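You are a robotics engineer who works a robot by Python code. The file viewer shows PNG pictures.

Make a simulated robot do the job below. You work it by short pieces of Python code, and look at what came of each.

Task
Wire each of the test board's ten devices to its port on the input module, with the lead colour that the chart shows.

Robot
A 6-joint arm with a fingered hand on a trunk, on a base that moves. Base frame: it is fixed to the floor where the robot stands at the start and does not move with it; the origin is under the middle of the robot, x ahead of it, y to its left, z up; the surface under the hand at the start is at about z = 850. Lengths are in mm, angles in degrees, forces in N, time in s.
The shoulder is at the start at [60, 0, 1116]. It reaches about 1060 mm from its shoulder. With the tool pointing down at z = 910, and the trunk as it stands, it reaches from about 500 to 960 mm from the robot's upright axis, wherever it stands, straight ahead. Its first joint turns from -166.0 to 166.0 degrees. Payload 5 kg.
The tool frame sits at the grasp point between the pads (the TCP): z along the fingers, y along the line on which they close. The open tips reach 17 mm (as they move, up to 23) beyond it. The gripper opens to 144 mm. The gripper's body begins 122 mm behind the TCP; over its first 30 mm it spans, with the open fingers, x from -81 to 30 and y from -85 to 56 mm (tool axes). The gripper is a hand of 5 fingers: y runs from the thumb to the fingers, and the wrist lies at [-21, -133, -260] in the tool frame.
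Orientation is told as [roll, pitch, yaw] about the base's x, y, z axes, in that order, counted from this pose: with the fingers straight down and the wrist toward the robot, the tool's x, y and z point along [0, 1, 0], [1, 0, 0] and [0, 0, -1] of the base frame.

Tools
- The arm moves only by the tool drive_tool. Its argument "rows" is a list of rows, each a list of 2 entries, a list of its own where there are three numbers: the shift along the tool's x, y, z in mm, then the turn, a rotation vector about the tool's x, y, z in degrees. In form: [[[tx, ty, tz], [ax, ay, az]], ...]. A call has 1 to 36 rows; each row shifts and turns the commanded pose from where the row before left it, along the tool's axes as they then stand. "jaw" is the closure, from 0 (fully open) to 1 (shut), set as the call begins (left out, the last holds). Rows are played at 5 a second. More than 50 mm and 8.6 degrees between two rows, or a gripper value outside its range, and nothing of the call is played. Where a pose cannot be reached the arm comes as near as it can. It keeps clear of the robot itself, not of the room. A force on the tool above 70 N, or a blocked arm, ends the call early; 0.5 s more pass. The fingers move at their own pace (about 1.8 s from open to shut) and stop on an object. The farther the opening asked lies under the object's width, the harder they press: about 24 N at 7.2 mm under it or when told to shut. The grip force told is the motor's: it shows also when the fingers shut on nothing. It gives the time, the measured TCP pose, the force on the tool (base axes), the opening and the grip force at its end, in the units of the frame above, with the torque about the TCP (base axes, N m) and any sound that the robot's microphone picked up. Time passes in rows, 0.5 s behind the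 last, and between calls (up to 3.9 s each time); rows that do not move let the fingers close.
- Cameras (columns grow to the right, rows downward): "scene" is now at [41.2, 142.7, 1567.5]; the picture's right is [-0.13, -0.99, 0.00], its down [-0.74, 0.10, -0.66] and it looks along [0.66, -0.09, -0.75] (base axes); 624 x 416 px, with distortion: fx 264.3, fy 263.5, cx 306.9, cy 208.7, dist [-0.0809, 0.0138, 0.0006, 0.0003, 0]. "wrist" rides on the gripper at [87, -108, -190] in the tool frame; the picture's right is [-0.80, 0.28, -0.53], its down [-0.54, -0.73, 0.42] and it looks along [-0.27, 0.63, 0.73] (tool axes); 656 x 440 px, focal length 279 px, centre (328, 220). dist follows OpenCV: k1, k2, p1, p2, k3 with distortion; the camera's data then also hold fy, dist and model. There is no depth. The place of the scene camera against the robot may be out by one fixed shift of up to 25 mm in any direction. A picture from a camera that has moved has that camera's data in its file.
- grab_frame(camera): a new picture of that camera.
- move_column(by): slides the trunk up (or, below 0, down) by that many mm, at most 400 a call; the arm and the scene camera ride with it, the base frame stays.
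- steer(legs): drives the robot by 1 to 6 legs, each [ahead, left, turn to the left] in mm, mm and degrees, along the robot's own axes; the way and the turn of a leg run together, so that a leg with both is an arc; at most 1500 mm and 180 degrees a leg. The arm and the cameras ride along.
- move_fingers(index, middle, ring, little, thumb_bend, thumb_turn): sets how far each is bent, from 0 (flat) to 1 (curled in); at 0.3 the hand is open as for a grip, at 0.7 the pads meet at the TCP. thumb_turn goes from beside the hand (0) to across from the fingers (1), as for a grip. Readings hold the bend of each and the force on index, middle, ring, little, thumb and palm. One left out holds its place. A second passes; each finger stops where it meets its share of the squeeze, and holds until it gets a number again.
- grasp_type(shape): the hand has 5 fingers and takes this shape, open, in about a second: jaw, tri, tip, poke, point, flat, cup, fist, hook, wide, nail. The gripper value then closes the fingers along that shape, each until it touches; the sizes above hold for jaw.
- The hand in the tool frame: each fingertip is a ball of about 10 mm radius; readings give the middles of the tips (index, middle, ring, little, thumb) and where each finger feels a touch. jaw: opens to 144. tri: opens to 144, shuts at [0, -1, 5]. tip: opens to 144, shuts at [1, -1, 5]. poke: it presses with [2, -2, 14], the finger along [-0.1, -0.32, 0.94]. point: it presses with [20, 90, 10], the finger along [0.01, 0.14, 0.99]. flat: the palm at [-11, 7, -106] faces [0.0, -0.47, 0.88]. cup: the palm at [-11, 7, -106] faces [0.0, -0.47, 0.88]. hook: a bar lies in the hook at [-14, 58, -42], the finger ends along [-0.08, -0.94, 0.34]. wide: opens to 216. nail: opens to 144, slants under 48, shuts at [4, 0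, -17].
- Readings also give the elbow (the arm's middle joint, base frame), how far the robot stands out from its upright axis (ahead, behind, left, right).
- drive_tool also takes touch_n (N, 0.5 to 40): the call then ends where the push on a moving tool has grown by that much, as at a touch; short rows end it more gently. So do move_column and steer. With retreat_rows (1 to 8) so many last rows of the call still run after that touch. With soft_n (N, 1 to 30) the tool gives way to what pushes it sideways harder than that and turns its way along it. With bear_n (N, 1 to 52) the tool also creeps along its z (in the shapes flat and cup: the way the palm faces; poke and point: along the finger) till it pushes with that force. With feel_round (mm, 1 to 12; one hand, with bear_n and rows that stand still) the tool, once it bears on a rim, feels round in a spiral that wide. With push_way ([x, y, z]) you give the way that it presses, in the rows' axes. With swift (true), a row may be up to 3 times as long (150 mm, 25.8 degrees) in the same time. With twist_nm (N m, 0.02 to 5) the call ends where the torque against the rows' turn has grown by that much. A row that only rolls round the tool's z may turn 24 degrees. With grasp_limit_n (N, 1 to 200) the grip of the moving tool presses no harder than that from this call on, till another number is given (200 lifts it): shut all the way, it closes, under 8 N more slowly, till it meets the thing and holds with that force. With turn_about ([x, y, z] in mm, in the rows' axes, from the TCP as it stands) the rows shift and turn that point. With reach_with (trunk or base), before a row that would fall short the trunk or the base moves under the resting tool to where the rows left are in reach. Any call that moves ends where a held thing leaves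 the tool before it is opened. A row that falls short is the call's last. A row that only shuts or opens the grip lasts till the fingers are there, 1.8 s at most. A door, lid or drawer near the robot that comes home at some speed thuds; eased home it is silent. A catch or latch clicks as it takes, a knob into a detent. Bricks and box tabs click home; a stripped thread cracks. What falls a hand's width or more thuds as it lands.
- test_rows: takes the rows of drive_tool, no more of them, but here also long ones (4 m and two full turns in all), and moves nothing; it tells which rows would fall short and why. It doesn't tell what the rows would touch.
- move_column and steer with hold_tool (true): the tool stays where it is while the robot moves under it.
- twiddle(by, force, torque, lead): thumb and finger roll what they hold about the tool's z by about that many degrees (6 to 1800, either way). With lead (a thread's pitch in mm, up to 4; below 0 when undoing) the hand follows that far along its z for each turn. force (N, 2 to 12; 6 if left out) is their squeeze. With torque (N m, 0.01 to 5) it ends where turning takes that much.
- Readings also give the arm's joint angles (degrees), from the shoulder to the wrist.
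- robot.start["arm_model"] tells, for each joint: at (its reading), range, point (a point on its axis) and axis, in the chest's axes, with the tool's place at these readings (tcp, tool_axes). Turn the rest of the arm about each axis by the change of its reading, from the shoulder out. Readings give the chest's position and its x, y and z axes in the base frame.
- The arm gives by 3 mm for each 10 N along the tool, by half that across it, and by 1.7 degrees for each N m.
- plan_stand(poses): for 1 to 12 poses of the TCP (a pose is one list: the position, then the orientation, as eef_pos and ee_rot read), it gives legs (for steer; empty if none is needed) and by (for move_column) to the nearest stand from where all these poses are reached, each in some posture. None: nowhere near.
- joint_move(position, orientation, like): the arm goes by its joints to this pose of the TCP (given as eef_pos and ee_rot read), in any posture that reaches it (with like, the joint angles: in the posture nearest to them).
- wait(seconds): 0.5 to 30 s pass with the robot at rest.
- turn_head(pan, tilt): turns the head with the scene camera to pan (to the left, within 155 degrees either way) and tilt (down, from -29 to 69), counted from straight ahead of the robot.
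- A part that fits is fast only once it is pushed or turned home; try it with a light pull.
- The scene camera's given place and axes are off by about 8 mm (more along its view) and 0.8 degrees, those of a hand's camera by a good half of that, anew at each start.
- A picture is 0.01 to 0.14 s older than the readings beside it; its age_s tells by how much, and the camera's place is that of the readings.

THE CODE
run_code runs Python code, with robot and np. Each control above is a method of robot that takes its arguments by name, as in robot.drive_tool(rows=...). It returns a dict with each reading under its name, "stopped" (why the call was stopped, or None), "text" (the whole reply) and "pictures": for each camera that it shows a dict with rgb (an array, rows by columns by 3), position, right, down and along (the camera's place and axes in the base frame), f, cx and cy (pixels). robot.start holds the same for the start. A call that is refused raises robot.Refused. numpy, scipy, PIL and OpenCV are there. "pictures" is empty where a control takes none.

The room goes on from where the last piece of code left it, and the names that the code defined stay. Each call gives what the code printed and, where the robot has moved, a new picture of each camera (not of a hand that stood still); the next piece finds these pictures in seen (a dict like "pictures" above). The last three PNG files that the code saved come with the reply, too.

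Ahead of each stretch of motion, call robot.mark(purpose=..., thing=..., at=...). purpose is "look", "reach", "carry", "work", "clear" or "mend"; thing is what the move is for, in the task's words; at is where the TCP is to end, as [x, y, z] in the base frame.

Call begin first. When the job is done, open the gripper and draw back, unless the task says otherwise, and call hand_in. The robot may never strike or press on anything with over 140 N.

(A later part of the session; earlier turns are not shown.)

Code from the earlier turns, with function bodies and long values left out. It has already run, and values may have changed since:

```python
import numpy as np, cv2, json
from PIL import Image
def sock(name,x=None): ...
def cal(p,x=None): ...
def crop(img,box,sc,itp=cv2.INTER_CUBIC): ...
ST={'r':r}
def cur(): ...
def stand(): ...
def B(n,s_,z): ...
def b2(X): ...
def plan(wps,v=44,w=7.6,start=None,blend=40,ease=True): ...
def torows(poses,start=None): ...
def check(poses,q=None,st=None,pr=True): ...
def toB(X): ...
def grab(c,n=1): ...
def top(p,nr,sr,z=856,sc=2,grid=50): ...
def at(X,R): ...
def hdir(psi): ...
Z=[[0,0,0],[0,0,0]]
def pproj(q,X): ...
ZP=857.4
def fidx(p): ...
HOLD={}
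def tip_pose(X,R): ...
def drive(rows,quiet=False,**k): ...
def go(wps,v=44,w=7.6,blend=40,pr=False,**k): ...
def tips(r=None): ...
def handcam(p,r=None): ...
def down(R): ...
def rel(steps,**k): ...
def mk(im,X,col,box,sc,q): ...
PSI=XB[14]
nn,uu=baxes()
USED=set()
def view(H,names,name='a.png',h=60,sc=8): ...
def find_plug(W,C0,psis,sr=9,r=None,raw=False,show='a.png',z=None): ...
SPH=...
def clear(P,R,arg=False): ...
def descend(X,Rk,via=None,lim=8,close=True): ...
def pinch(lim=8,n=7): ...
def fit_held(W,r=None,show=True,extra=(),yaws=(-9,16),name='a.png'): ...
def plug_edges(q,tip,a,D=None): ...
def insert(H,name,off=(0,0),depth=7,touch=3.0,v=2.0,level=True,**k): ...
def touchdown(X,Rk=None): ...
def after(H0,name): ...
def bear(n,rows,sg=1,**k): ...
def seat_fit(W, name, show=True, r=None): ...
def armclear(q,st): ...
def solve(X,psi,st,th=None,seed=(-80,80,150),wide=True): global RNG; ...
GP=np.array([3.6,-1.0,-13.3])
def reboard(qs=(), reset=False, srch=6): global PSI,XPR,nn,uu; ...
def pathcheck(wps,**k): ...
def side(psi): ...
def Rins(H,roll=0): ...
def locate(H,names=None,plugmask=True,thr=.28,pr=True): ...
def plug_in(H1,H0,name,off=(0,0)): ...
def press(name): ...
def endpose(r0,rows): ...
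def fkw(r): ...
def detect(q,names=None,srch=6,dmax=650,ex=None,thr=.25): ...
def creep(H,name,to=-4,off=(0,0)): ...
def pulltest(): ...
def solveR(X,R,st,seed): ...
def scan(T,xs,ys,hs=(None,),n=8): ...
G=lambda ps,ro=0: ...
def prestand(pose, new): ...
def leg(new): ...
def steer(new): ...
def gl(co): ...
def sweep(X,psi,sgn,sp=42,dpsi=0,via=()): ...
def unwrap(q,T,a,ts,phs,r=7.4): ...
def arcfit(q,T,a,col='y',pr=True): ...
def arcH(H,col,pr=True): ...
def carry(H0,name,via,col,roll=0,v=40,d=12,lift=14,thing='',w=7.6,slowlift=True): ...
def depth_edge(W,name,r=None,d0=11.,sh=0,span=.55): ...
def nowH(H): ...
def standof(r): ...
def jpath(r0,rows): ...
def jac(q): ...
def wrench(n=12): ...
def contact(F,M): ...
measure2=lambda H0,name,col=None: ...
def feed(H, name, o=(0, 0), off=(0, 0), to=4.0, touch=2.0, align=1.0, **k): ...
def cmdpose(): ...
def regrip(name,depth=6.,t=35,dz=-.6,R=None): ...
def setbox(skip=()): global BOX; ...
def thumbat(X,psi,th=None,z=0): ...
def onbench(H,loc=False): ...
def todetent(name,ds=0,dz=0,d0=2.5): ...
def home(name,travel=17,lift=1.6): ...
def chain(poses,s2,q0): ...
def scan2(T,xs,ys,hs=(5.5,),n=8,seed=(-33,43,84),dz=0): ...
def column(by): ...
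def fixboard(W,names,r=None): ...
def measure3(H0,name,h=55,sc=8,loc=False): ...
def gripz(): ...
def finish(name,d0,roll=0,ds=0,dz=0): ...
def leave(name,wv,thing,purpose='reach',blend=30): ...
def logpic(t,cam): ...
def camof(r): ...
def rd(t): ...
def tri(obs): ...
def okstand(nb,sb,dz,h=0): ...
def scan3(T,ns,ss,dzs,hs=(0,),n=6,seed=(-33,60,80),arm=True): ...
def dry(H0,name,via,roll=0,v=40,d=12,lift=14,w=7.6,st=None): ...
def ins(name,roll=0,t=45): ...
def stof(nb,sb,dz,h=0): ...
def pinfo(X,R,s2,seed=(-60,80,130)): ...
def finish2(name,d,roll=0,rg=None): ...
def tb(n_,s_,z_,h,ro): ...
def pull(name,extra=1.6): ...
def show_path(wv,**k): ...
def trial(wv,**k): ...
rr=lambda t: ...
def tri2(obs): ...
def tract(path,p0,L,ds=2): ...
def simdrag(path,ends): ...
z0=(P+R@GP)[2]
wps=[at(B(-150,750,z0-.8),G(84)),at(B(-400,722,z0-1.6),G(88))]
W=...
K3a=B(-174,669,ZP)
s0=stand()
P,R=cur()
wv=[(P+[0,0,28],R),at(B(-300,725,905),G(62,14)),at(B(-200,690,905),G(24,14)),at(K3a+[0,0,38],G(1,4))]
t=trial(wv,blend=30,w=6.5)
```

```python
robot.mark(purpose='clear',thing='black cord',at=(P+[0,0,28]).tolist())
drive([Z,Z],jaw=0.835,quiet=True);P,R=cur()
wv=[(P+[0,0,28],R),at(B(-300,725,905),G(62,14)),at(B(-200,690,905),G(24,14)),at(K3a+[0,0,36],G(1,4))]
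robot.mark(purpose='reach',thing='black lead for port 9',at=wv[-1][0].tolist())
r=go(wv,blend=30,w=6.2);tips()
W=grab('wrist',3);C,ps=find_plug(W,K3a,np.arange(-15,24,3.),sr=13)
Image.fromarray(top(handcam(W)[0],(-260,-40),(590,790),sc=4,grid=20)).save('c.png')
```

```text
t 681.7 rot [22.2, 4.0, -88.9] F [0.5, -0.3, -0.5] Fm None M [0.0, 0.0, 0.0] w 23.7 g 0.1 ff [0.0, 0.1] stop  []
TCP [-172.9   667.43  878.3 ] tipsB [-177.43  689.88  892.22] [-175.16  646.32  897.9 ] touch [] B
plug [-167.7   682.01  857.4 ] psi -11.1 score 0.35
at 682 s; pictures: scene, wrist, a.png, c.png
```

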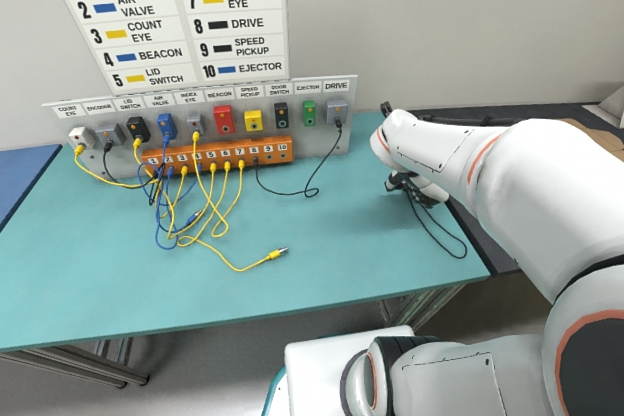

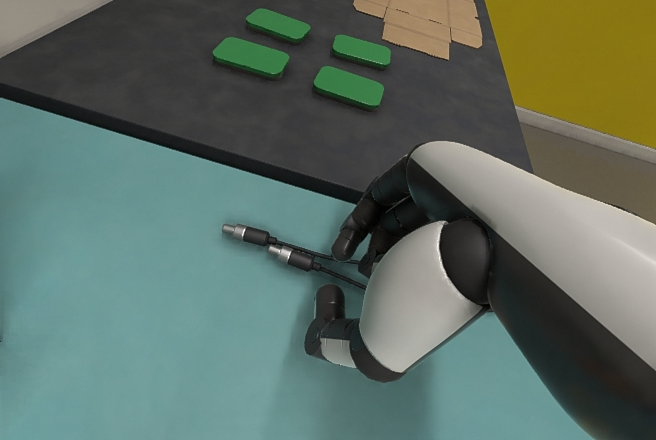

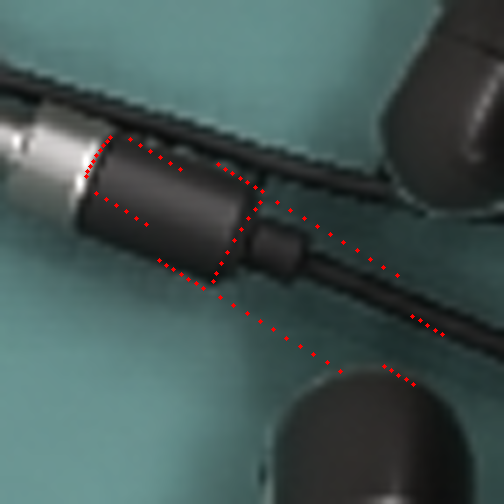

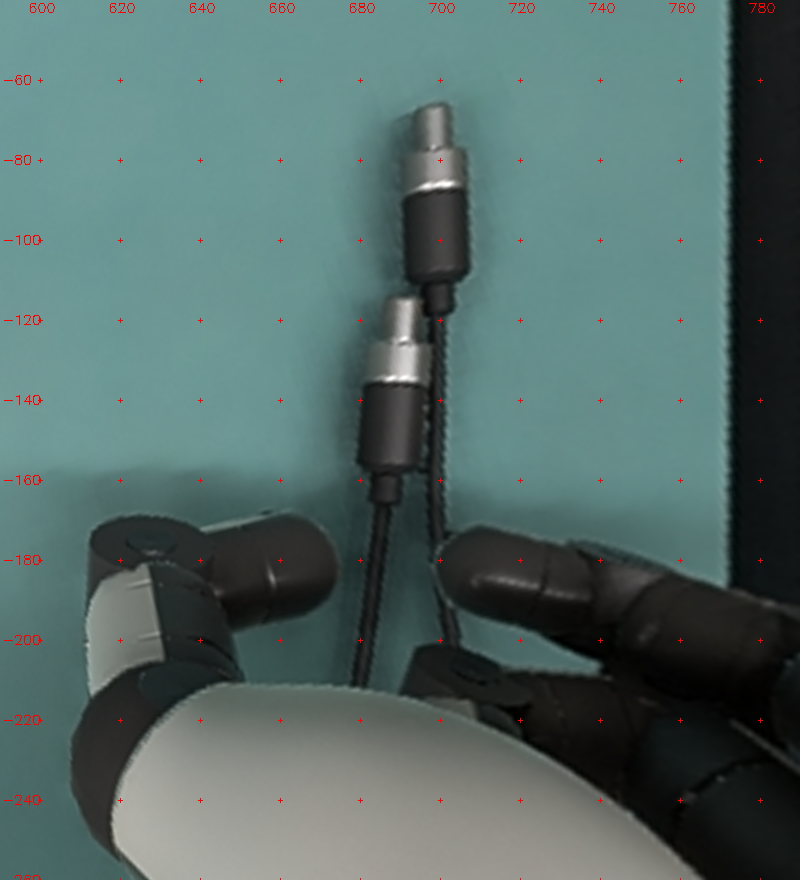

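```python
C,ps=find_plug(W,B(-99,699,ZP),np.arange(-3,18,3.),sr=5)
Rk=G(ps-3,0)
robot.mark(purpose='reach',thing='black lead for port 9',at=at(C,Rk)[0].tolist())
descend(C+hdir(ps)*.5,Rk,via=[at(C+[0,0,28]-hdir(ps)*6,G(ps-3,1)),at(C+[0,0,16]+hdir(ps)*.5,Rk)],close=False)
W=grab('wrist',3);C,ps=find_plug(W,C,np.arange(-3,18,3.),sr=3);P,R=cur();print('GP',b2(P+R@GP))
```

```text
plug [-100.28  698.17  857.4 ] psi 6.6 score 0.49
t 684.9 rot [21.9, 0.0, -86.3] F [-0.2, -0.5, -0.1] Fm None M [0.01, -0.01, 0.01] w 23.7 g 0.0 ff [0.3, 0.0] stop stopped in row 4: the force on the tool changed by as much as was aske []
TCP [-96.44 700.4  844.8 ] tipsB [-99.84 722.01 860.28] [-99.53 678.1  862.92] touch [[-2.8, 14.8, -7.4]] B [-102.22  715.04  850.62]
plug [-99.76 699.23 857.4 ] psi 7.8 score 0.48
GP [-98.03 699.35 858.48]
at 685 s; pictures: scene, wrist, a.png
```

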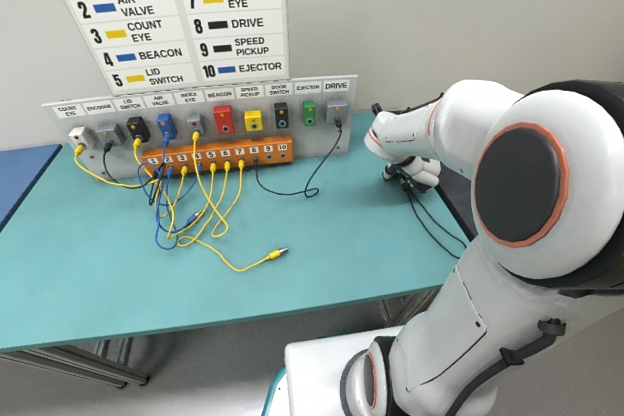

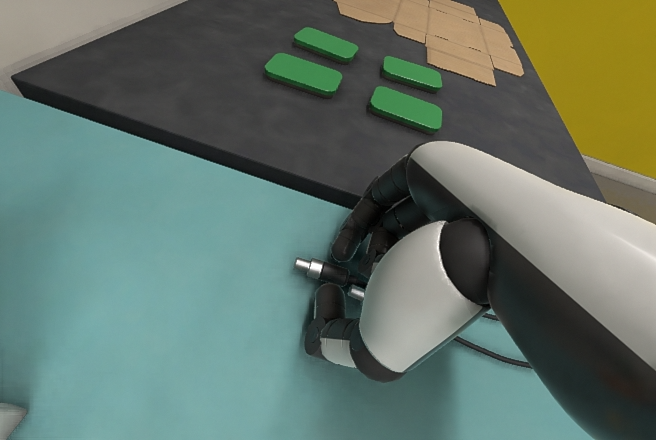

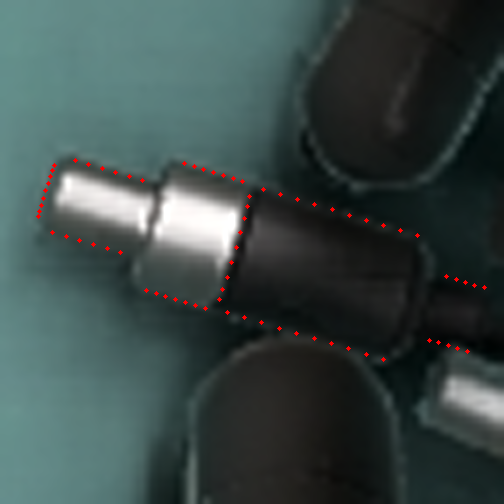

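```python
pinch(13,7)
H0=onbench(fit_held(grab('wrist',4)))
def dry(H0,name,via,roll=0,v=40,d=12,lift=14,w=7.6,st=None):
    HOLD['c'],HOLD['a']=H0['c'],H0['a'];P,R=cur();Ri=Rins(H0,roll);S_=sock(name)
    wps=([(P+[0,0,lift],R)] if lift else [])+[tip_pose(x[0],x[1]) if isinstance(x,tuple) else tip_pose(x,Ri) for x in via]+[tip_pose(S_-nn*(d+42),Ri),tip_pose(S_-nn*(d+14),Ri)]
    pp=[(P+[0,0,7],R)];pp+=plan(wps,v,w,blend=24,start=pp[-1]);pp+=[tip_pose(S_-nn*(d+x),Ri) for x in(7,2.5,0)]
    o=check(pp);c=[min(clear(*p),armclear(x[0],stand())) for p,x in zip(pp,o)];print('  clear',np.round(c).astype(int).tolist())
    t=robot.test_rows(rows=torows(pp)[:36])['text'];print(t[:200]);return 'every row' in t
via=[(B(-85,690,915),G(3,4)),(B(-165,590,925),G(2,12)),(B(-175,450,930),G(2,16)),(B(-150,345,940),G(2,18)),(B(-90,322,915),G(2,18))]
ok=dry(H0,'p9',via,roll=18,d=11,v=34)
```

```text
t 687.7 rot [21.9, 0.1, -86.4] F [0.7, -0.3, 3.6] Fm [-0.35, -0.34, 3.57] M [0.0, 0.0, 0.03] w 8.2 g 13.4 ff [11.0, 11.8] stop  []
TCP [-97.36 698.4  842.9 ] tipsB [-99.54 709.87 859.5 ] [-101.17  681.81  860.38] touch [[3.8, 5.7, -15.2], [3.4, -9.0, -15.9]] B [-99.68 704.06 858.41] [-99.86 689.35 858.94]
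held: fwd -1.3 left 1.17 yaw 6.6 (tip left 4.94) score 0.36
on bench: dv 0.27 pit 0.04
n 22 end q [-28.0, 13.0, 99.0, -51.0, 81.0, 121.0] max err 0.0001 min sv 0.3 max dq 8.2 qmin [-34.0, -24.0, 99.0, -68.0, 49.0, 97.0] qmax [11.0, 13.0, 134.0, -50.0, 83.0, 124.0]
  clear [79, 85, 109, 116, 120, 130, 141, 142, 147, 155, 161, 158, 155, 138, 109, 76, 42, 13, 8, 8, 7, 5]
every row is in reach
fingertips at the last pose, as now bent (base frame): [[813.0, 25.0, 894.0], [775.0, 22.0, 953.0], [750.0, 25.0, 955.0], [731.0, 28.0, 957.0], [812.0, 52.0, 904.0]]
at 688 s; pictures: scene, wrist, a.png
```

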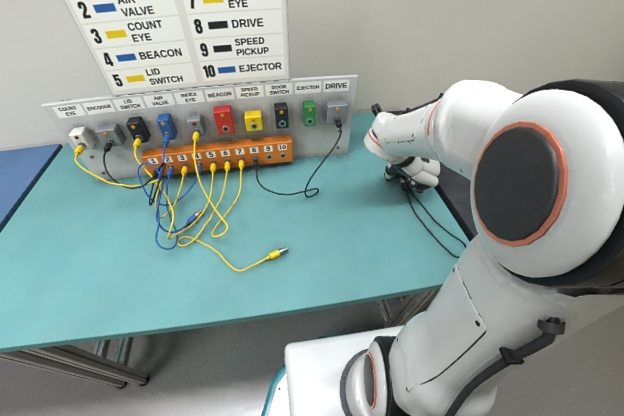

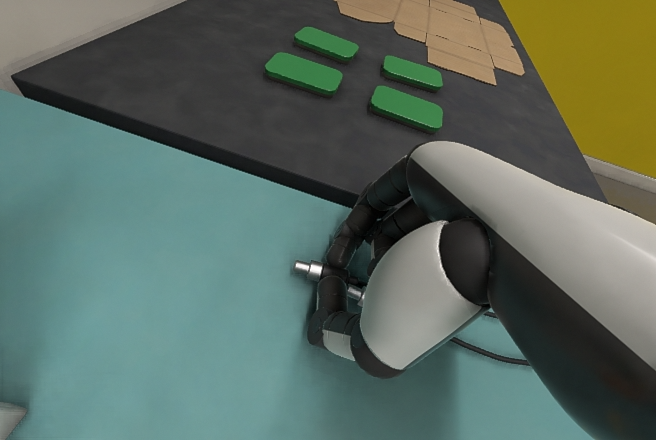

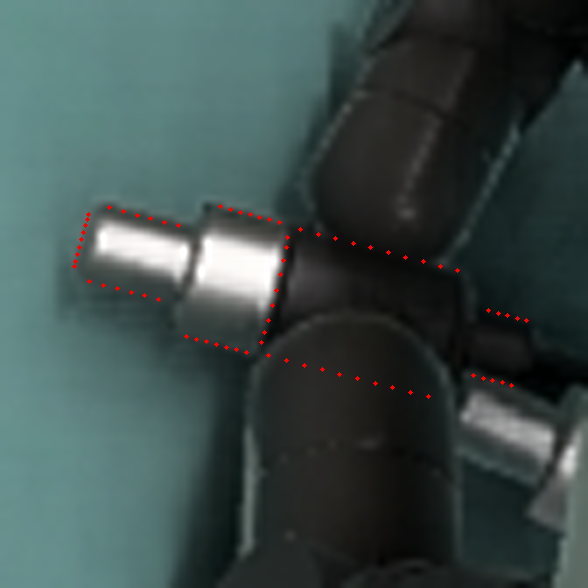

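```python
H1=carry(H0,'p9',via,'k',roll=18,thing='black lead to port 9',d=11,v=34)
W=H1['W']
for n in['p7','p8']: print(n,depth_edge(W,n));seat_fit(W,n,show=False)
```

```text
n 22 end q [-28.0, 13.0, 99.0, -51.0, 81.0, 121.0] max err 0.0001 min sv 0.3 max dq 8.2 qmin [-34.0, -24.0, 99.0, -68.0, 49.0, 97.0] qmax [11.0, 13.0, 134.0, -50.0, 83.0, 124.0]
clearance 5.1
t 693.0 rot [20.1, 17.9, -91.4] F [-0.1, -0.4, 0.1] Fm None M [0.0, -0.02, 0.01] w 8.0 g 12.5 ff [10.2, 10.2] stop  []
TCP [-43.02 319.62 881.7 ] tipsB [-46.21 335.42 894.02] [-45.55 308.95 903.5 ] touch [[3.6, 4.3, -15.7], [3.3, -9.5, -15.9]] B [-46.08 328.32 895.59] [-44.89 315.27 899.91]
held: fwd -1.1 left 1.61 yaw 5.8 (tip left 4.96) score 0.46
dv -0.30 pit 0.04 tip [-12.96   2.26  -0.1 ] w 8.0
reading-aim [-1.64  1.74  0.41]
p7 11.6
seat: depth 12.0 nose-left -1.6 shift -1.1 score 0.69
p8 12.2
seat: depth 12.2 nose-left 1.0 shift -1.1 score 0.33
at 693 s; pictures: scene, wrist, a.png
```

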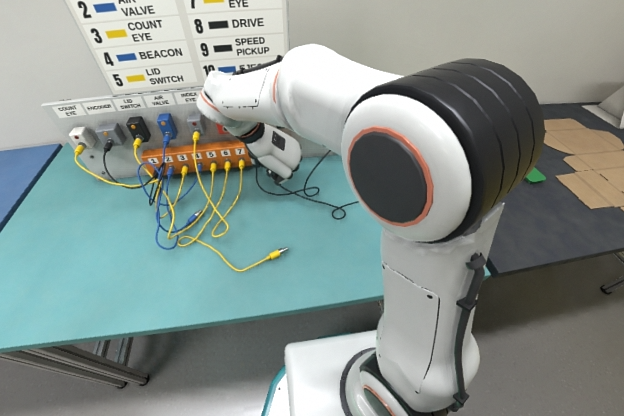

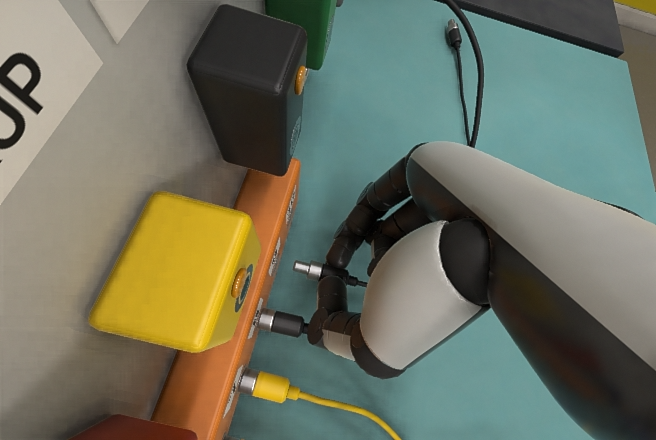

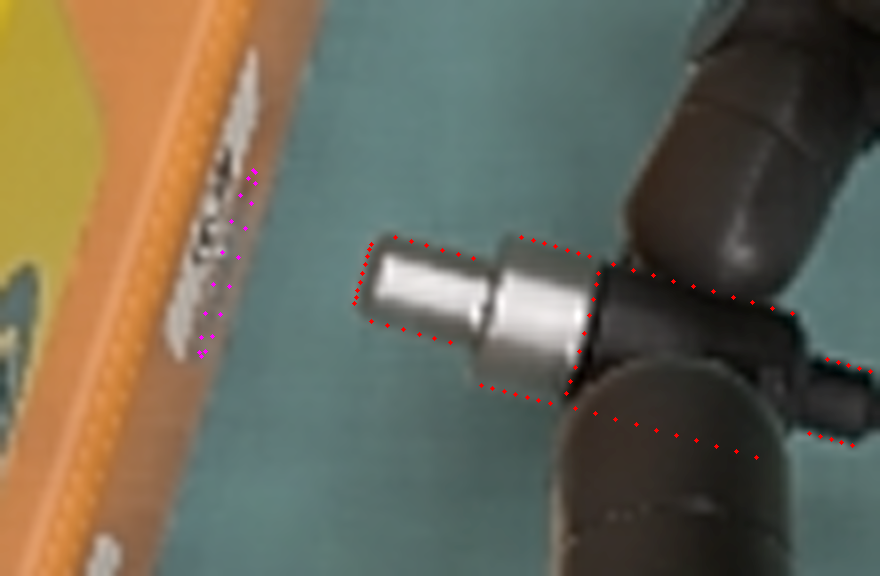

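```python
d=feed(H1,'p9',o=(.85,.8),off=(-1.0,-.2),to=5.3,touch=2.6)
W=grab('wrist',3);print([depth_edge(W,n) for n in('p7','p8')])
```

```text
t 695.4 rot [20.1, 17.8, -90.9] F [-1.1, -0.1, -0.2] Fm None M [0.0, -0.02, -0.01] w 6.8 g 11.2 ff [9.0, 8.8] stop stopped in row 9: the force on the tool changed by as much as was aske []
rows 11 tip [ 0.6  -2.    0.34] edge depth 0.8
TCP [-29.94 315.02 882.2 ] tipsB [-33.69 332.05 893.02] [-31.3  304.55 904.89] touch [[4.5, 5.7, -15.3], [4.1, -8.2, -14.5]] B [-32.08 325.14 895.61] [-30.71 311.7  899.01]
held: fwd -0.9 left 1.71 yaw 3.8 (tip left 3.91) score 0.57
[np.float64(11.6), np.float64(12.2)]
at 695 s; pictures: scene, wrist, a.png
```

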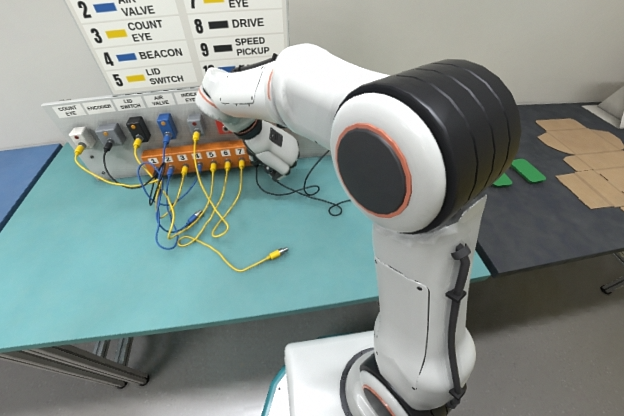

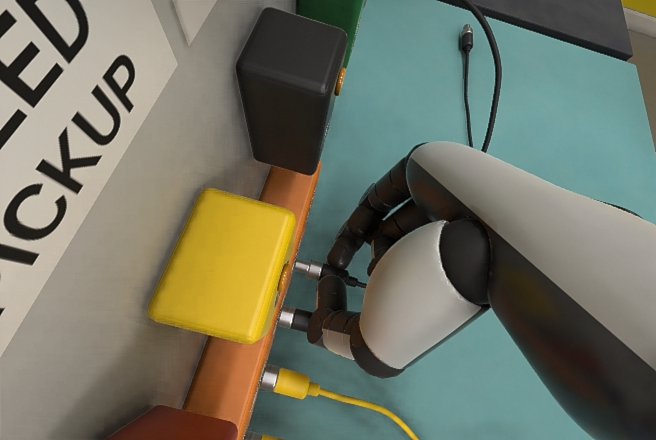

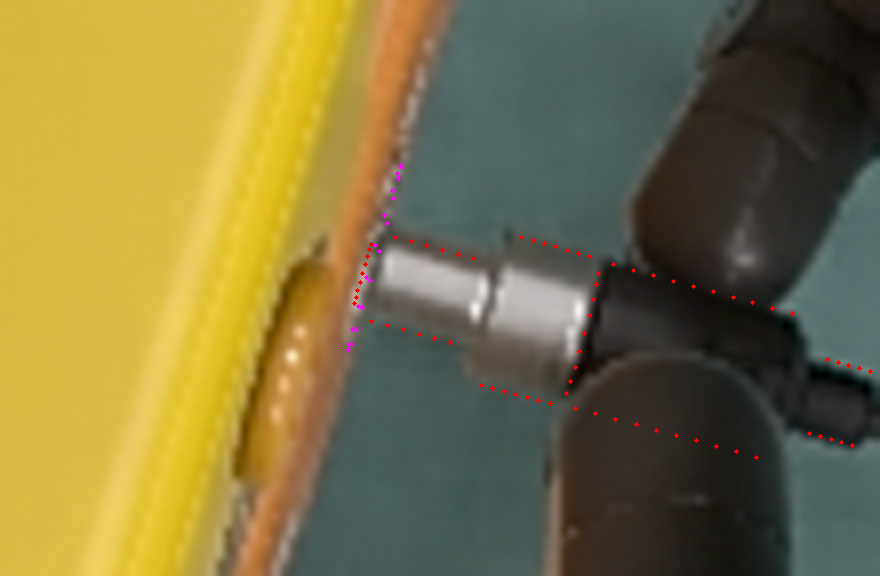

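```python
W=grab('wrist',3);seat_fit(W,'p7',show=False);seat_fit(W,'p8',show=False)
r=rel([(.9,.2,0),(1.0,0,0),(1.0,0,0),(1.0,0,0)],touch_n=4);tips()
W=grab('wrist',3);d=depth_edge(W,'p9',d0=3);print('edge',d,[depth_edge(W,n) for n in('p7','p8')]);Hx=fit_held(W,show=False,yaws=(-12,14));view(nowH(H1),['p9'],h=55)
```

```text
seat: depth 12.0 nose-left -1.5 shift -0.4 score 0.69
seat: depth -0.7 nose-left 3.9 shift -1.1 score 0.39
t 696.8 rot [20.1, 17.8, -90.9] F [-2.5, -1.1, 0.3] Fm None M [-0.01, -0.06, -0.02] w 7.7 g 11.9 ff [6.5, 6.2] stop  []
TCP [-27.05 315.29 882.6 ] tipsB [-29.72 332.43 893.06] [-28.75 304.6  906.67] touch [[3.9, 4.9, -14.9], [4.2, -8.5, -15.5]] B [-29.51 324.43 895.7 ] [-28.07 311.95 900.43]
edge 3.5 [np.float64(11.7), np.float64(12.3)]
held: fwd -0.9 left 1.65 yaw 3.4 (tip left 3.63) score 0.51
at 697 s; pictures: scene, wrist, a.png
```

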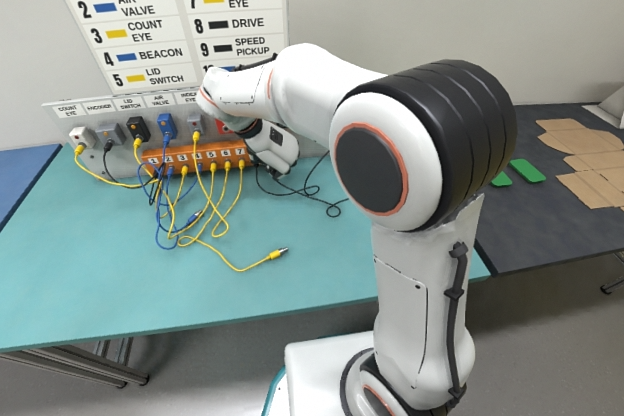

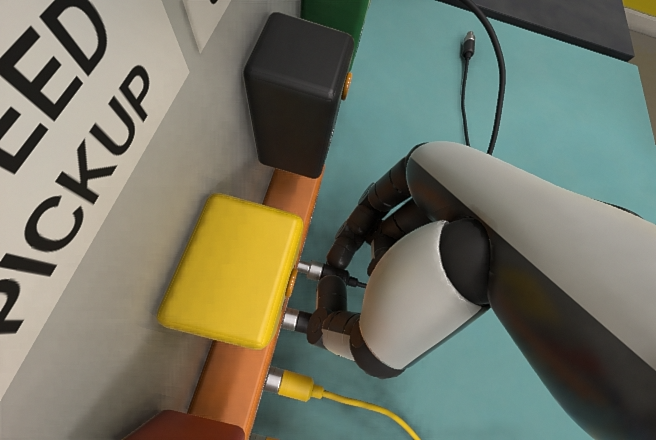

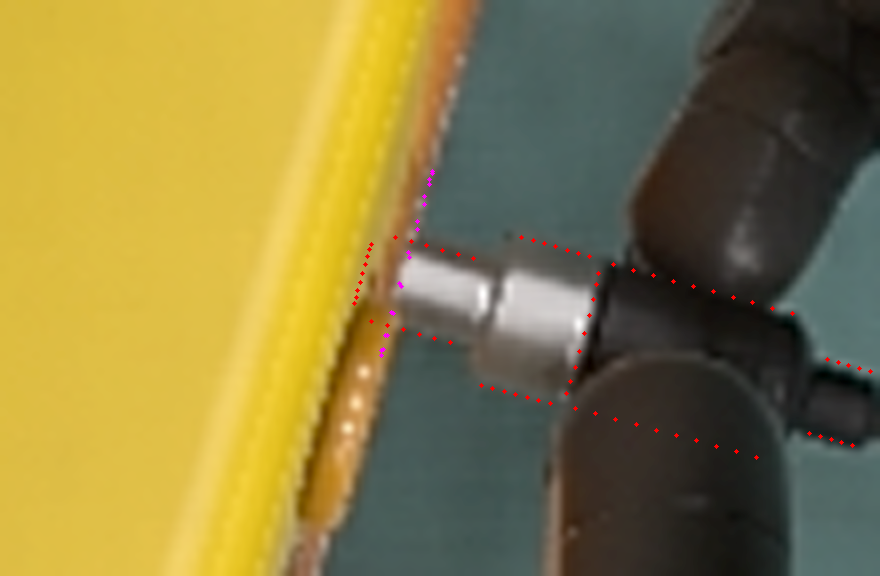

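```python
d=todetent('p9',ds=.5,dz=0,d0=4.2)
if 4.3<d<8:
    tr=22.5-d-max(0,-np.array(ST['r']['force'])@nn)*.45
    if home('p9',travel=tr,lift=1.2):
        f,d=pull('p9')
        if f>1.5: USED.add('p9')
    else: print('NO SNAP')
def seatview(name,fn='a.png'):
    W=grab('wrist',3);q=cal(handcam(W)[0]);c=np.round(pproj(q,sock(name)-nn*25)[0]).astype(int);box=(c[0]-45,c[1]-35,c[0]+55,c[1]+35);im=crop(W['rgb'],box,7);im=(255*(im/255.)**.6).astype(np.uint8)
    P_e,_,_=plug_edges(q,sock(name)+nn*11.8,nn);mk(im,P_e,(255,0,0),box,7,q);Image.fromarray(im).save(fn)
seatview('p9');print(sorted(USED))
```

```text
t 698.0 rot [20.1, 17.8, -90.9] F [-7.0, -0.3, 1.0] Fm None M [0.06, -0.1, 0.01] w 6.1 g 18.1 ff [14.7, 15.5] stop  []
TCP [-23.37 317.84 883.  ] tipsB [-23.95 333.88 896.21] [-26.27 308.48 904.41] touch [[4.3, 5.7, -14.2], [5.6, -7.3, -13.3]] B [-25.29 327.65 895.36] [-22.41 315.39 898.96]
edge depth 6.4
t 699.9 rot [19.9, 17.8, -91.2] F [-16.8, -0.9, -0.6] Fm [-17.38, -1.54, -0.14] M [0.07, -0.09, -0.28] w 5.6 g 24.2 ff [23.3, 22.6] stop  [('heard', 'snap')]
TCP [-12.56 317.15 882.8 ] tipsB [ -9.72 334.13 896.72] [-20.73 307.34 903.79] touch [[14.4, 4.2, -8.0], [1.6, -7.5, -11.8]] B [ -2.7  326.13 893.35] [-14.65 313.3  896.18]
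edge depth 6.6
seat: depth 5.1 nose-left -8.9 shift 1.5 score 0.33
t 701.2 rot [19.9, 17.7, -90.7] F [3.0, 0.6, 0.7] Fm [2.56, -0.04, 0.55] M [-0.01, 0.01, 0.07] w 4.3 g 24.3 ff [24.4, 22.0] stop  []
pull 2.5 N, edge depth 10.6
['d1', 'd10', 'd2', 'd3', 'd4', 'd5', 'p1', 'p2', 'p3', 'p4', 'p5', 'p6', 'p7', 'p8', 'p9']
at 702 s; pictures: scene, wrist, a.png
```

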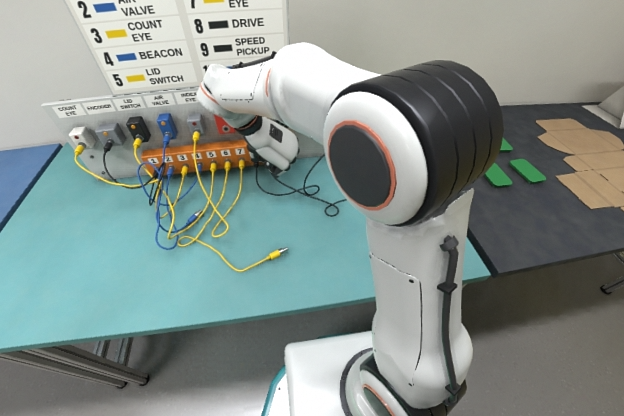

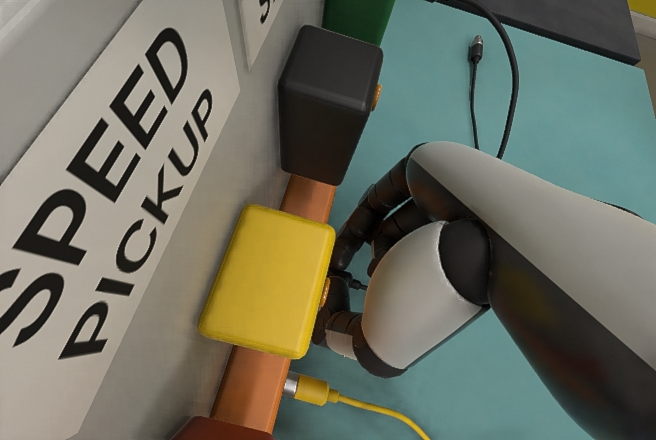

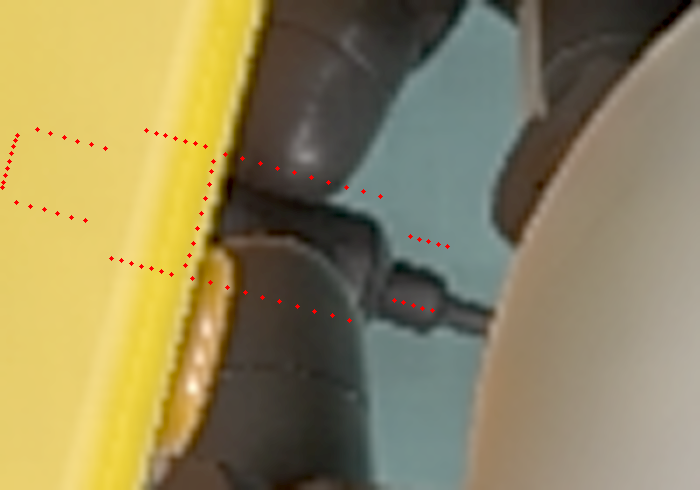

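```python
W=grab('wrist',4);S=grab('scene',4)
Image.fromarray(top(handcam(W)[0],(-300,50),(450,820),sc=2.5,grid=50)).save('a.png')
Image.fromarray(top(S,(-440,120),(0,700),sc=1.8,grid=50)).save('b.png')
C,ps=find_plug(W,B(-120,700,ZP),np.arange(-100,-50,4.),sr=27,show='c.png')
def cordclear(pose,name):
    b=b2(sock(name));pts=[(-t,b[1],b[2],8) for t in(5,15,25,33)]+[(-42,b[1],b[2],4)]+[(-42-t,b[1],b[2]-t*t/190,2) for t in range(10,120,10)]
    X=toB(pose[0]+SPH[:,:3]@pose[1].T);A=np.array(pts);d=np.linalg.norm(X[:,None]-A[None,:,:3],axis=2)-SPH[:,3:4]-A[None,:,3]
    return round(d[:,:5].min()),round(d[:,5:].min()),np.unravel_index(d.argmin(),d.shape)
for ro in(18,22,26):
    print(ro,[cordclear(at(sock('p10')-nn*t,G(PSI-4,ro)),'d7') for t in(60,45,20)],'d10',cordclear(at(sock('p10')-nn*20,G(PSI-4,ro)),'d10'))
print('ref p8 vs d5',cordclear(at(sock('p8')-nn*20,G(PSI-4,18)),'d5'))
```

```text
plug [-145.93  681.43  857.4 ] psi -88.9 score 0.48
18 [(26, 2, (np.int64(6), np.int64(9))), (15, 3, (np.int64(7), np.int64(7))), (2, 2, (np.int64(7), np.int64(5)))] d10 (71, 73, (np.int64(9), np.int64(3)))
22 [(27, 5, (np.int64(6), np.int64(9))), (17, 8, (np.int64(6), np.int64(7))), (6, 10, (np.int64(6), np.int64(3)))] d10 (70, 72, (np.int64(9), np.int64(3)))
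26 [(30, 10, (np.int64(6), np.int64(9))), (20, 12, (np.int64(6), np.int64(7))), (9, 14, (np.int64(6), np.int64(3)))] d10 (69, 71, (np.int64(9), np.int64(3)))
ref p8 vs d5 (63, 68, (np.int64(6), np.int64(3)))
at 702 s; pictures: a.png, b.png, c.png
```

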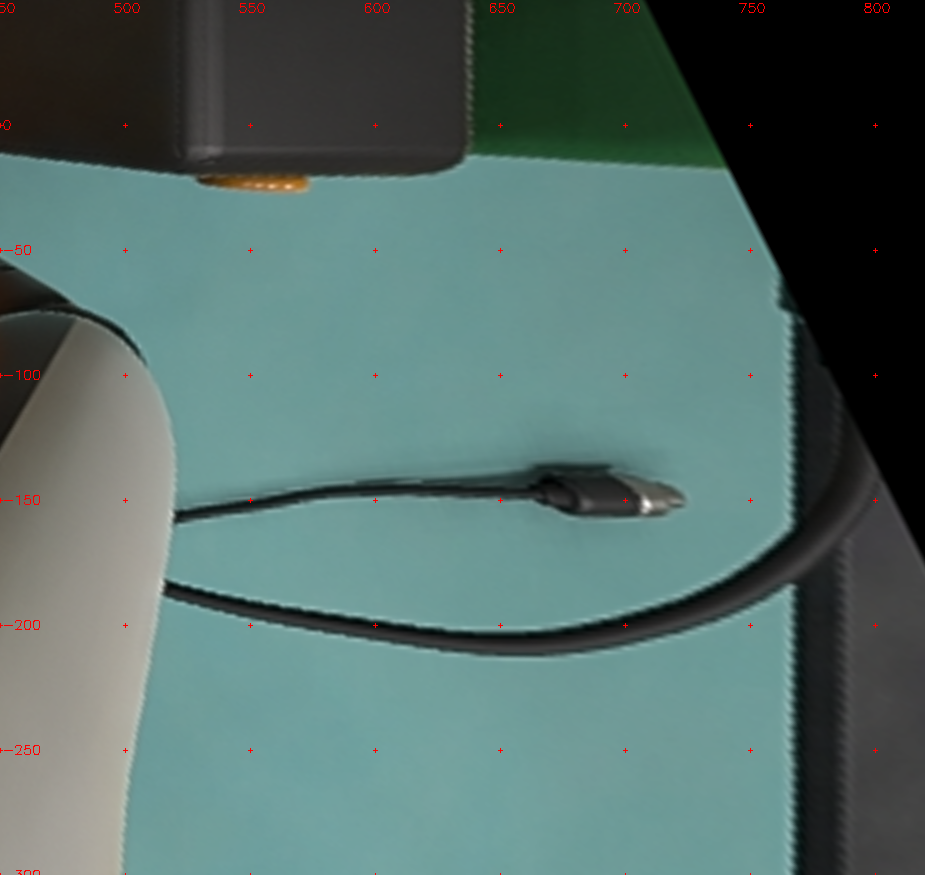

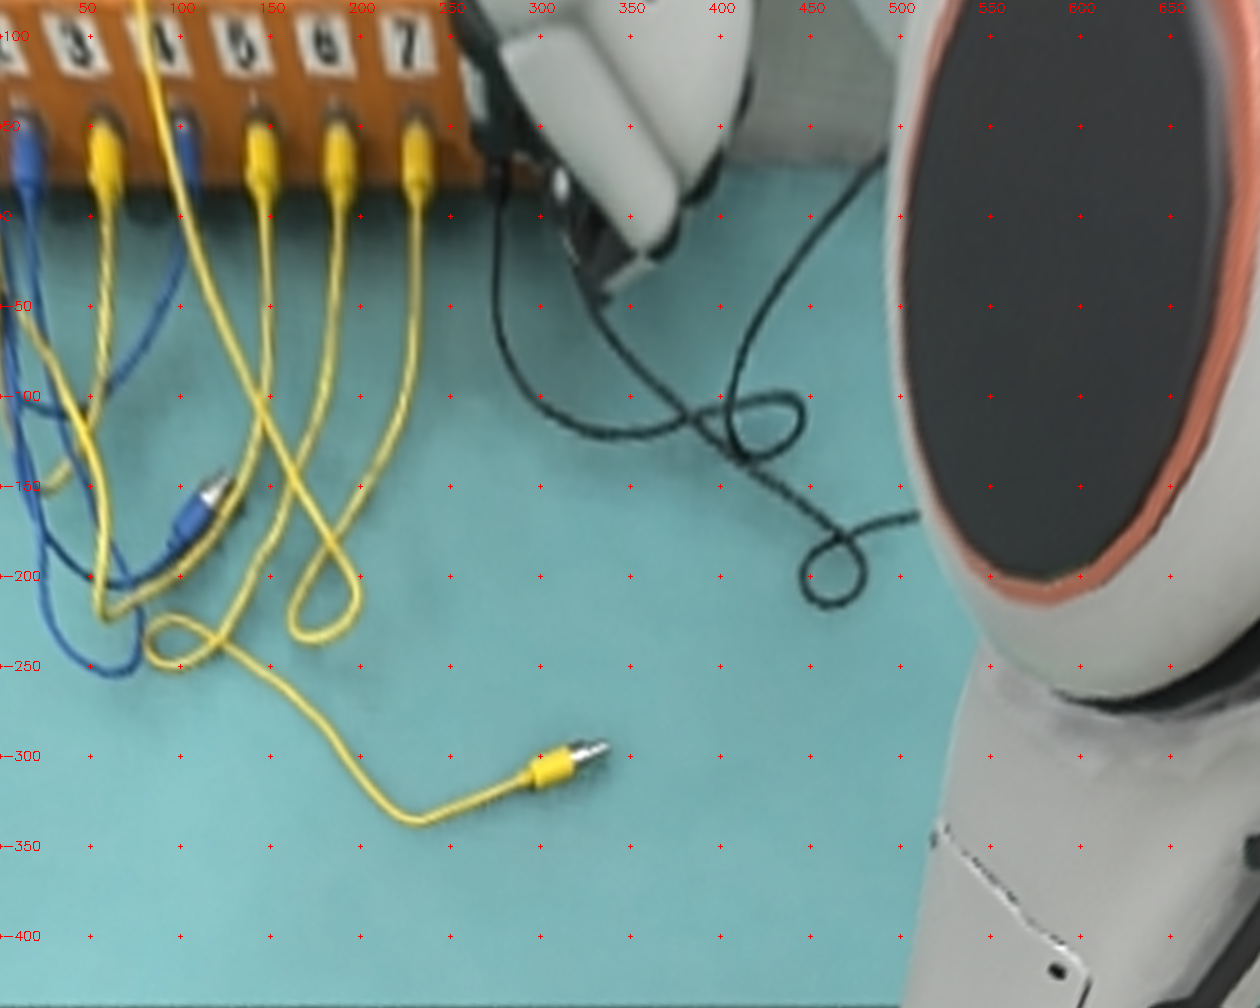

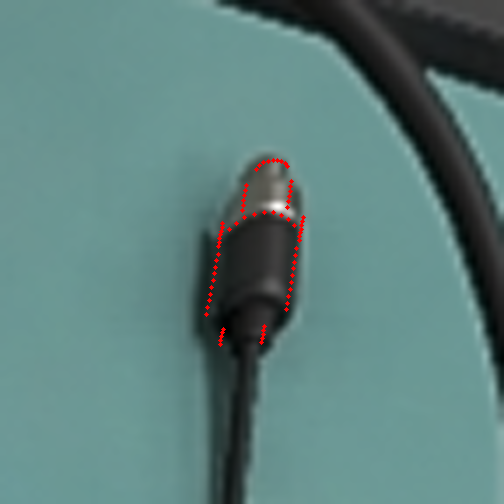

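```python
CORD={'d10':[(-42,512,1000),(-70,510,996),(-95,502,980),(-115,485,950),(-128,455,905),(-135,420,860)]}
def cordpts():
    out=[]
    for c in CORD.values():
        c=np.array(c,float)
        for a,b in zip(c[:-1],c[1:]): out+=list(np.linspace(a,b,5))
    return np.array(out)
def cclear(P,R):
    X=toB(P+SPH[:,:3]@R.T);return (np.linalg.norm(X[:,None]-cordpts()[None],axis=2)-SPH[:,3:4]-2).min()
def trial(wv,test=True,**k):
    pp=plan(wv,**k);o=check(pp);print('clear',[int(min(clear(*p),armclear(x[0],stand()))) for p,x in zip(pp,o)],'\ncord',[int(cclear(*p)) for p in pp],'\ndq',[int(x[3]) for x in o])
    if test: t=robot.test_rows(rows=torows(pp)[:36]);print(t['text'][:200].split('fingertips')[0]);return t
K3b=C.copy();setbox(['p9']);P,R=cur()
w0=[(P+[0,0,32*.55]-nn*18*.25,R),(P+[0,0,32]-nn*18,R)]
wv=[at(B(-150,325,955),G(-8,16)),at(B(-235,450,945),G(-30,12)),at(B(-225,610,935),G(-68,10)),at(K3b+[0,0,36],G(-92,8))]
t=trial(w0+wv,blend=30)
for ro in(4,6,8): print(pinfo(K3b,G(-92,ro),stand()),cclear(*at(K3b,G(-92,ro))))
```

```text
n 16 end q [8.0, 24.0, 88.0, -61.0, 122.0, 146.0] max err 0.0001 min sv 0.3 max dq 8.5 qmin [-36.0, -12.0, 88.0, -61.0, 84.0, 117.0] qmax [8.0, 24.0, 122.0, -52.0, 122.0, 146.0]
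clear [13, 40, 68, 104, 130, 157, 176, 159, 139, 121, 111, 108, 98, 66, 33, 16] 
cord [86, 70, 70, 80, 83, 88, 92, 86, 72, 68, 70, 80, 84, 68, 59, 58] 
dq [2, 5, 5, 5, 4, 3, 3, 4, 5, 5, 5, 5, 6, 7, 8, 4]
every row is in reach

[8, 28, 87, -61, 122, 146] e 0.000 sv 0.30 arm -6 hand -6 44.31878008496072
[8, 27, 89, -59, 119, 149] e 0.000 sv 0.31 arm -2 hand -2 45.49532604028212
[8, 25, 90, -57, 116, 151] e 0.000 sv 0.32 arm 4 hand 4 47.09190985910831
at 702 s; pictures: scene, wrist
```

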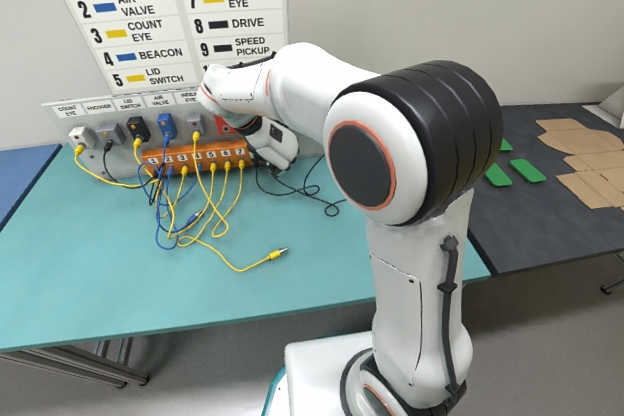

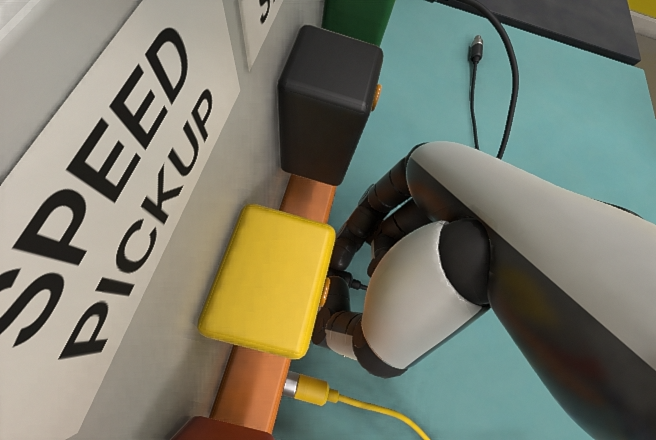

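```python
print(pinfo(K3b,G(-88,10),stand()),clear(*at(K3b,G(-88,10)),arg=True))
wv[-1]=at(K3b+[0,0,36],G(-88,10))
r=leave('p9',wv,'black lead of port 9, free end');tips()
W=grab('wrist',3);S=grab('scene',3);C,ps=find_plug(W,K3b,np.arange(-104,-72,3.),sr=11)
Image.fromarray(crop(S['rgb'],(200,130,380,240),7)).save('b.png')
```

```text
[8, 23, 94, -56, 111, 152] e 0.000 sv 0.34 arm 11 hand 12 (11.7, (np.int64(4), np.int64(24)))
n 16 end q [8.0, 21.0, 91.0, -59.0, 117.0, 147.0] max err 0.0001 min sv 0.32 max dq 8.3 qmin [-36.0, -12.0, 91.0, -61.0, 84.0, 117.0] qmax [8.0, 21.0, 122.0, -52.0, 117.0, 147.0]
clear [13, 40, 65, 100, 127, 152, 178, 165, 146, 127, 115, 109, 105, 77, 45, 31]
t 707.0 rot [21.7, 9.9, -178.1] F [-0.3, -0.2, 0.1] Fm None M [0.0, 0.01, -0.02] w 26.6 g 0.1 ff [0.1, 0.0] stop  []
TCP [-144.06  684.49  879.5 ] tipsB [-169.23  681.1   890.82] [-122.09  681.62  901.38] touch [] B
plug [-147.45  680.66  857.4 ] psi -84.1 score 0.46
at 707 s; pictures: scene, wrist, a.png, b.png
```

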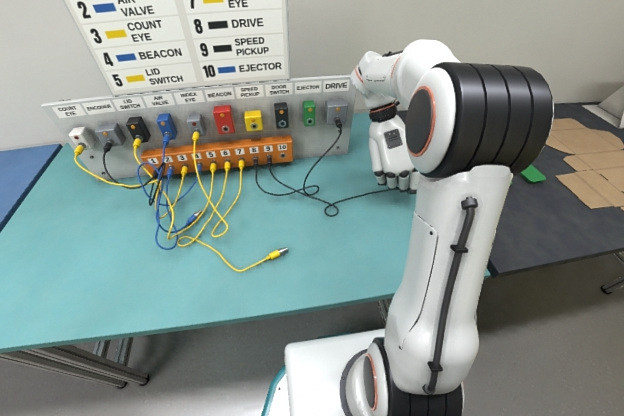

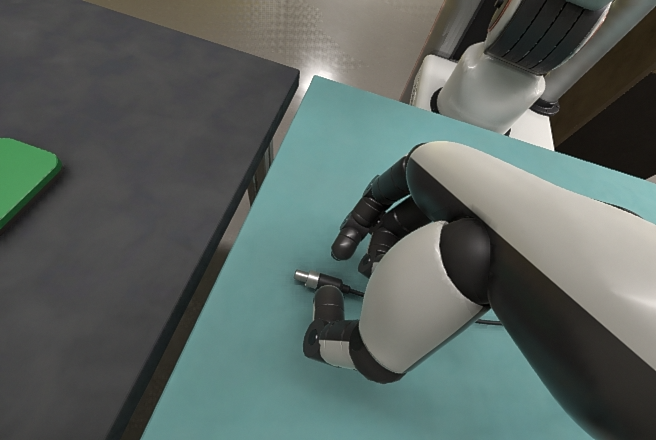

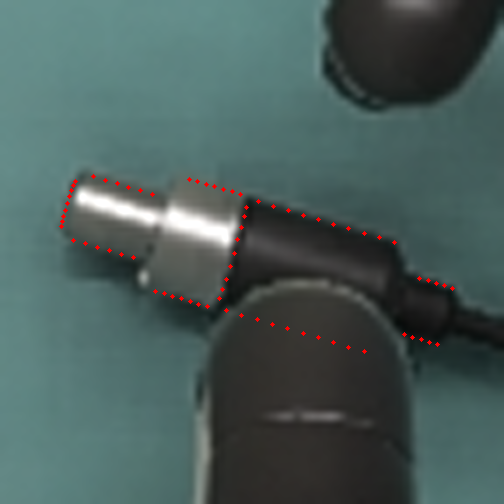

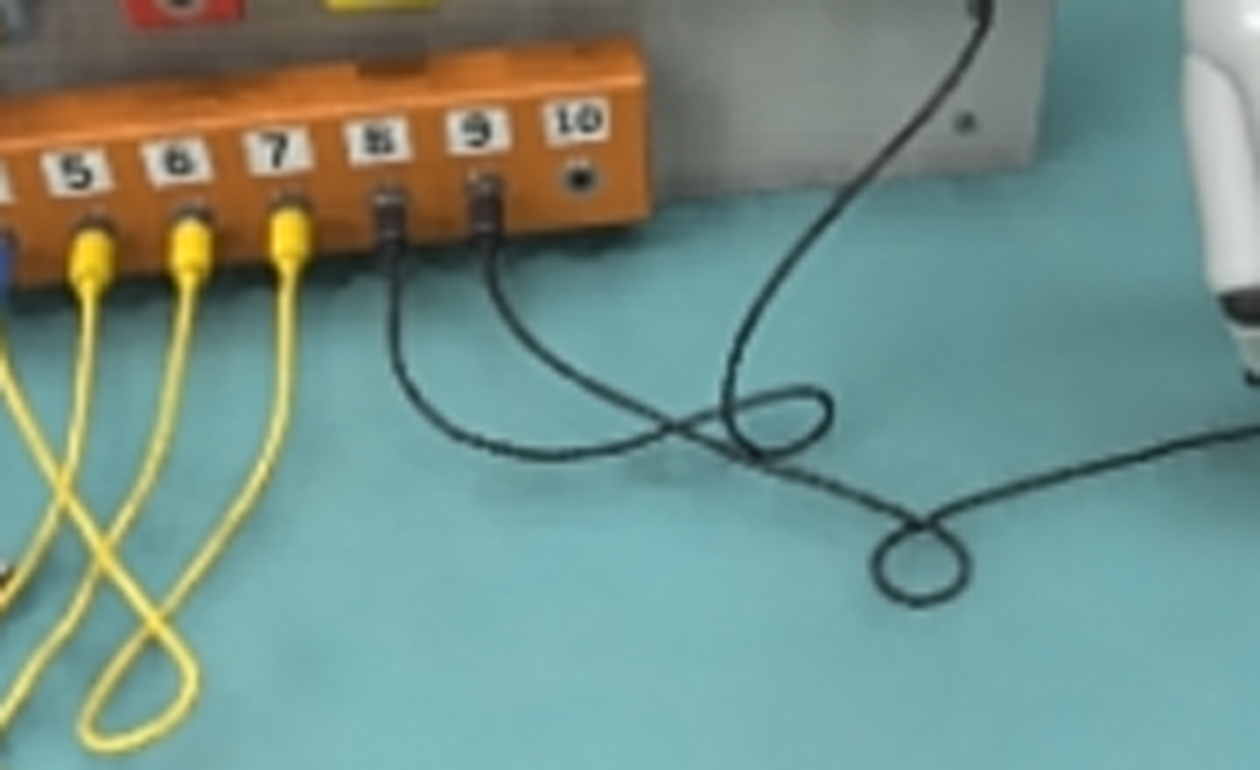

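```python
Rk=G(-87,9);X=C+[0,0,3]-hdir(ps)*1.2-side(ps)*1.5;print(clear(*at(X,Rk)))
robot.mark(purpose='reach',thing='black lead of port 9, free end',at=at(C,Rk)[0].tolist())
descend(X,Rk,close=False)
pinch(13,7)
H0=onbench(fit_held(grab('wrist',4)))
def dry(H0,name,via,roll=0,v=40,d=12,lift=14,w=7.6,st=None):
    HOLD['c'],HOLD['a']=H0['c'],H0['a'];P,R=cur();Ri=Rins(H0,roll);S_=sock(name)
    wps=([(P+[0,0,lift],R)] if lift else [])+[tip_pose(x[0],x[1]) if isinstance(x,tuple) else tip_pose(x,Ri) for x in via]+[tip_pose(S_-nn*(d+42),Ri),tip_pose(S_-nn*(d+14),Ri)]
    pp=[(P+[0,0,7],R)];pp+=plan(wps,v,w,blend=24,start=pp[-1]);pp+=[tip_pose(S_-nn*(d+x),Ri) for x in(7,2.5,0)]
    o=check(pp);c=[min(clear(*p),armclear(x[0],stand())) for p,x in zip(pp,o)];print('  clear',np.round(c).astype(int).tolist(),'\n  cord',[int(cclear(*p)) for p in pp])
    t=robot.test_rows(rows=torows(pp)[:36])['text'];print(t[:200].split('fingertips')[0]);return 'every row' in t
via=[(B(-190,690,920),G(-80,8)),(B(-215,560,985),G(-52,4)),(B(-165,390,1015),G(-18,0))]
ok=dry(H0,'d7',via,roll=0,d=11,v=36)
```

```text
11.80686162529237
t 709.4 rot [22.1, 8.8, -176.8] F [-0.4, -0.7, 0.6] Fm None M [0.03, 0.02, 0.0] w 26.7 g 0.0 ff [1.1, 0.0] stop stopped in row 4: the force on the tool changed by as much as was aske []
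TCP [-149.44  679.67  848.3 ] tipsB [-174.9   675.84  860.63] [-127.11  676.19  869.73] touch [[-3.9, 28.1, -8.4]] B [-177.9   671.82  850.24]
t 712.6 rot [22.1, 8.9, -176.8] F [0.8, 2.2, 2.5] Fm [0.32, 0.26, 2.65] M [0.04, 0.03, 0.01] w 6.9 g 13.2 ff [11.7, 13.4] stop  []
TCP [-149.09  680.2   846.1 ] tipsB [-163.08  677.68  860.99] [-136.15  677.78  866.91] touch [[3.4, 5.0, -9.7], [3.9, -8.9, -11.3]] B [-155.59  679.46  855.47] [-142.12  679.82  859.27]
held: fwd 1.1 left 3.12 yaw 2.6 (tip left 4.62) score 0.39
on bench: dv -3.61 pit -0.47
n 21 end q [-38.0, 17.0, 84.0, -77.0, 110.0, 105.0] max err 0.0001 min sv 0.31 max dq 5.6 qmin [-41.0, -5.0, 84.0, -80.0, 110.0, 105.0] qmax [7.0, 22.0, 110.0, -58.0, 130.0, 150.0]
  clear [16, 31, 62, 87, 96, 97, 109, 125, 135, 148, 161, 162, 154, 136, 115, 92, 64, 48, 41, 37, 34] 
  cord [47, 54, 69, 87, 78, 71, 75, 84, 88, 99, 114, 124, 127, 119, 121, 131, 142, 143, 144, 144, 144]
every row is in reach
at 713 s; pictures: scene, wrist, a.png
```

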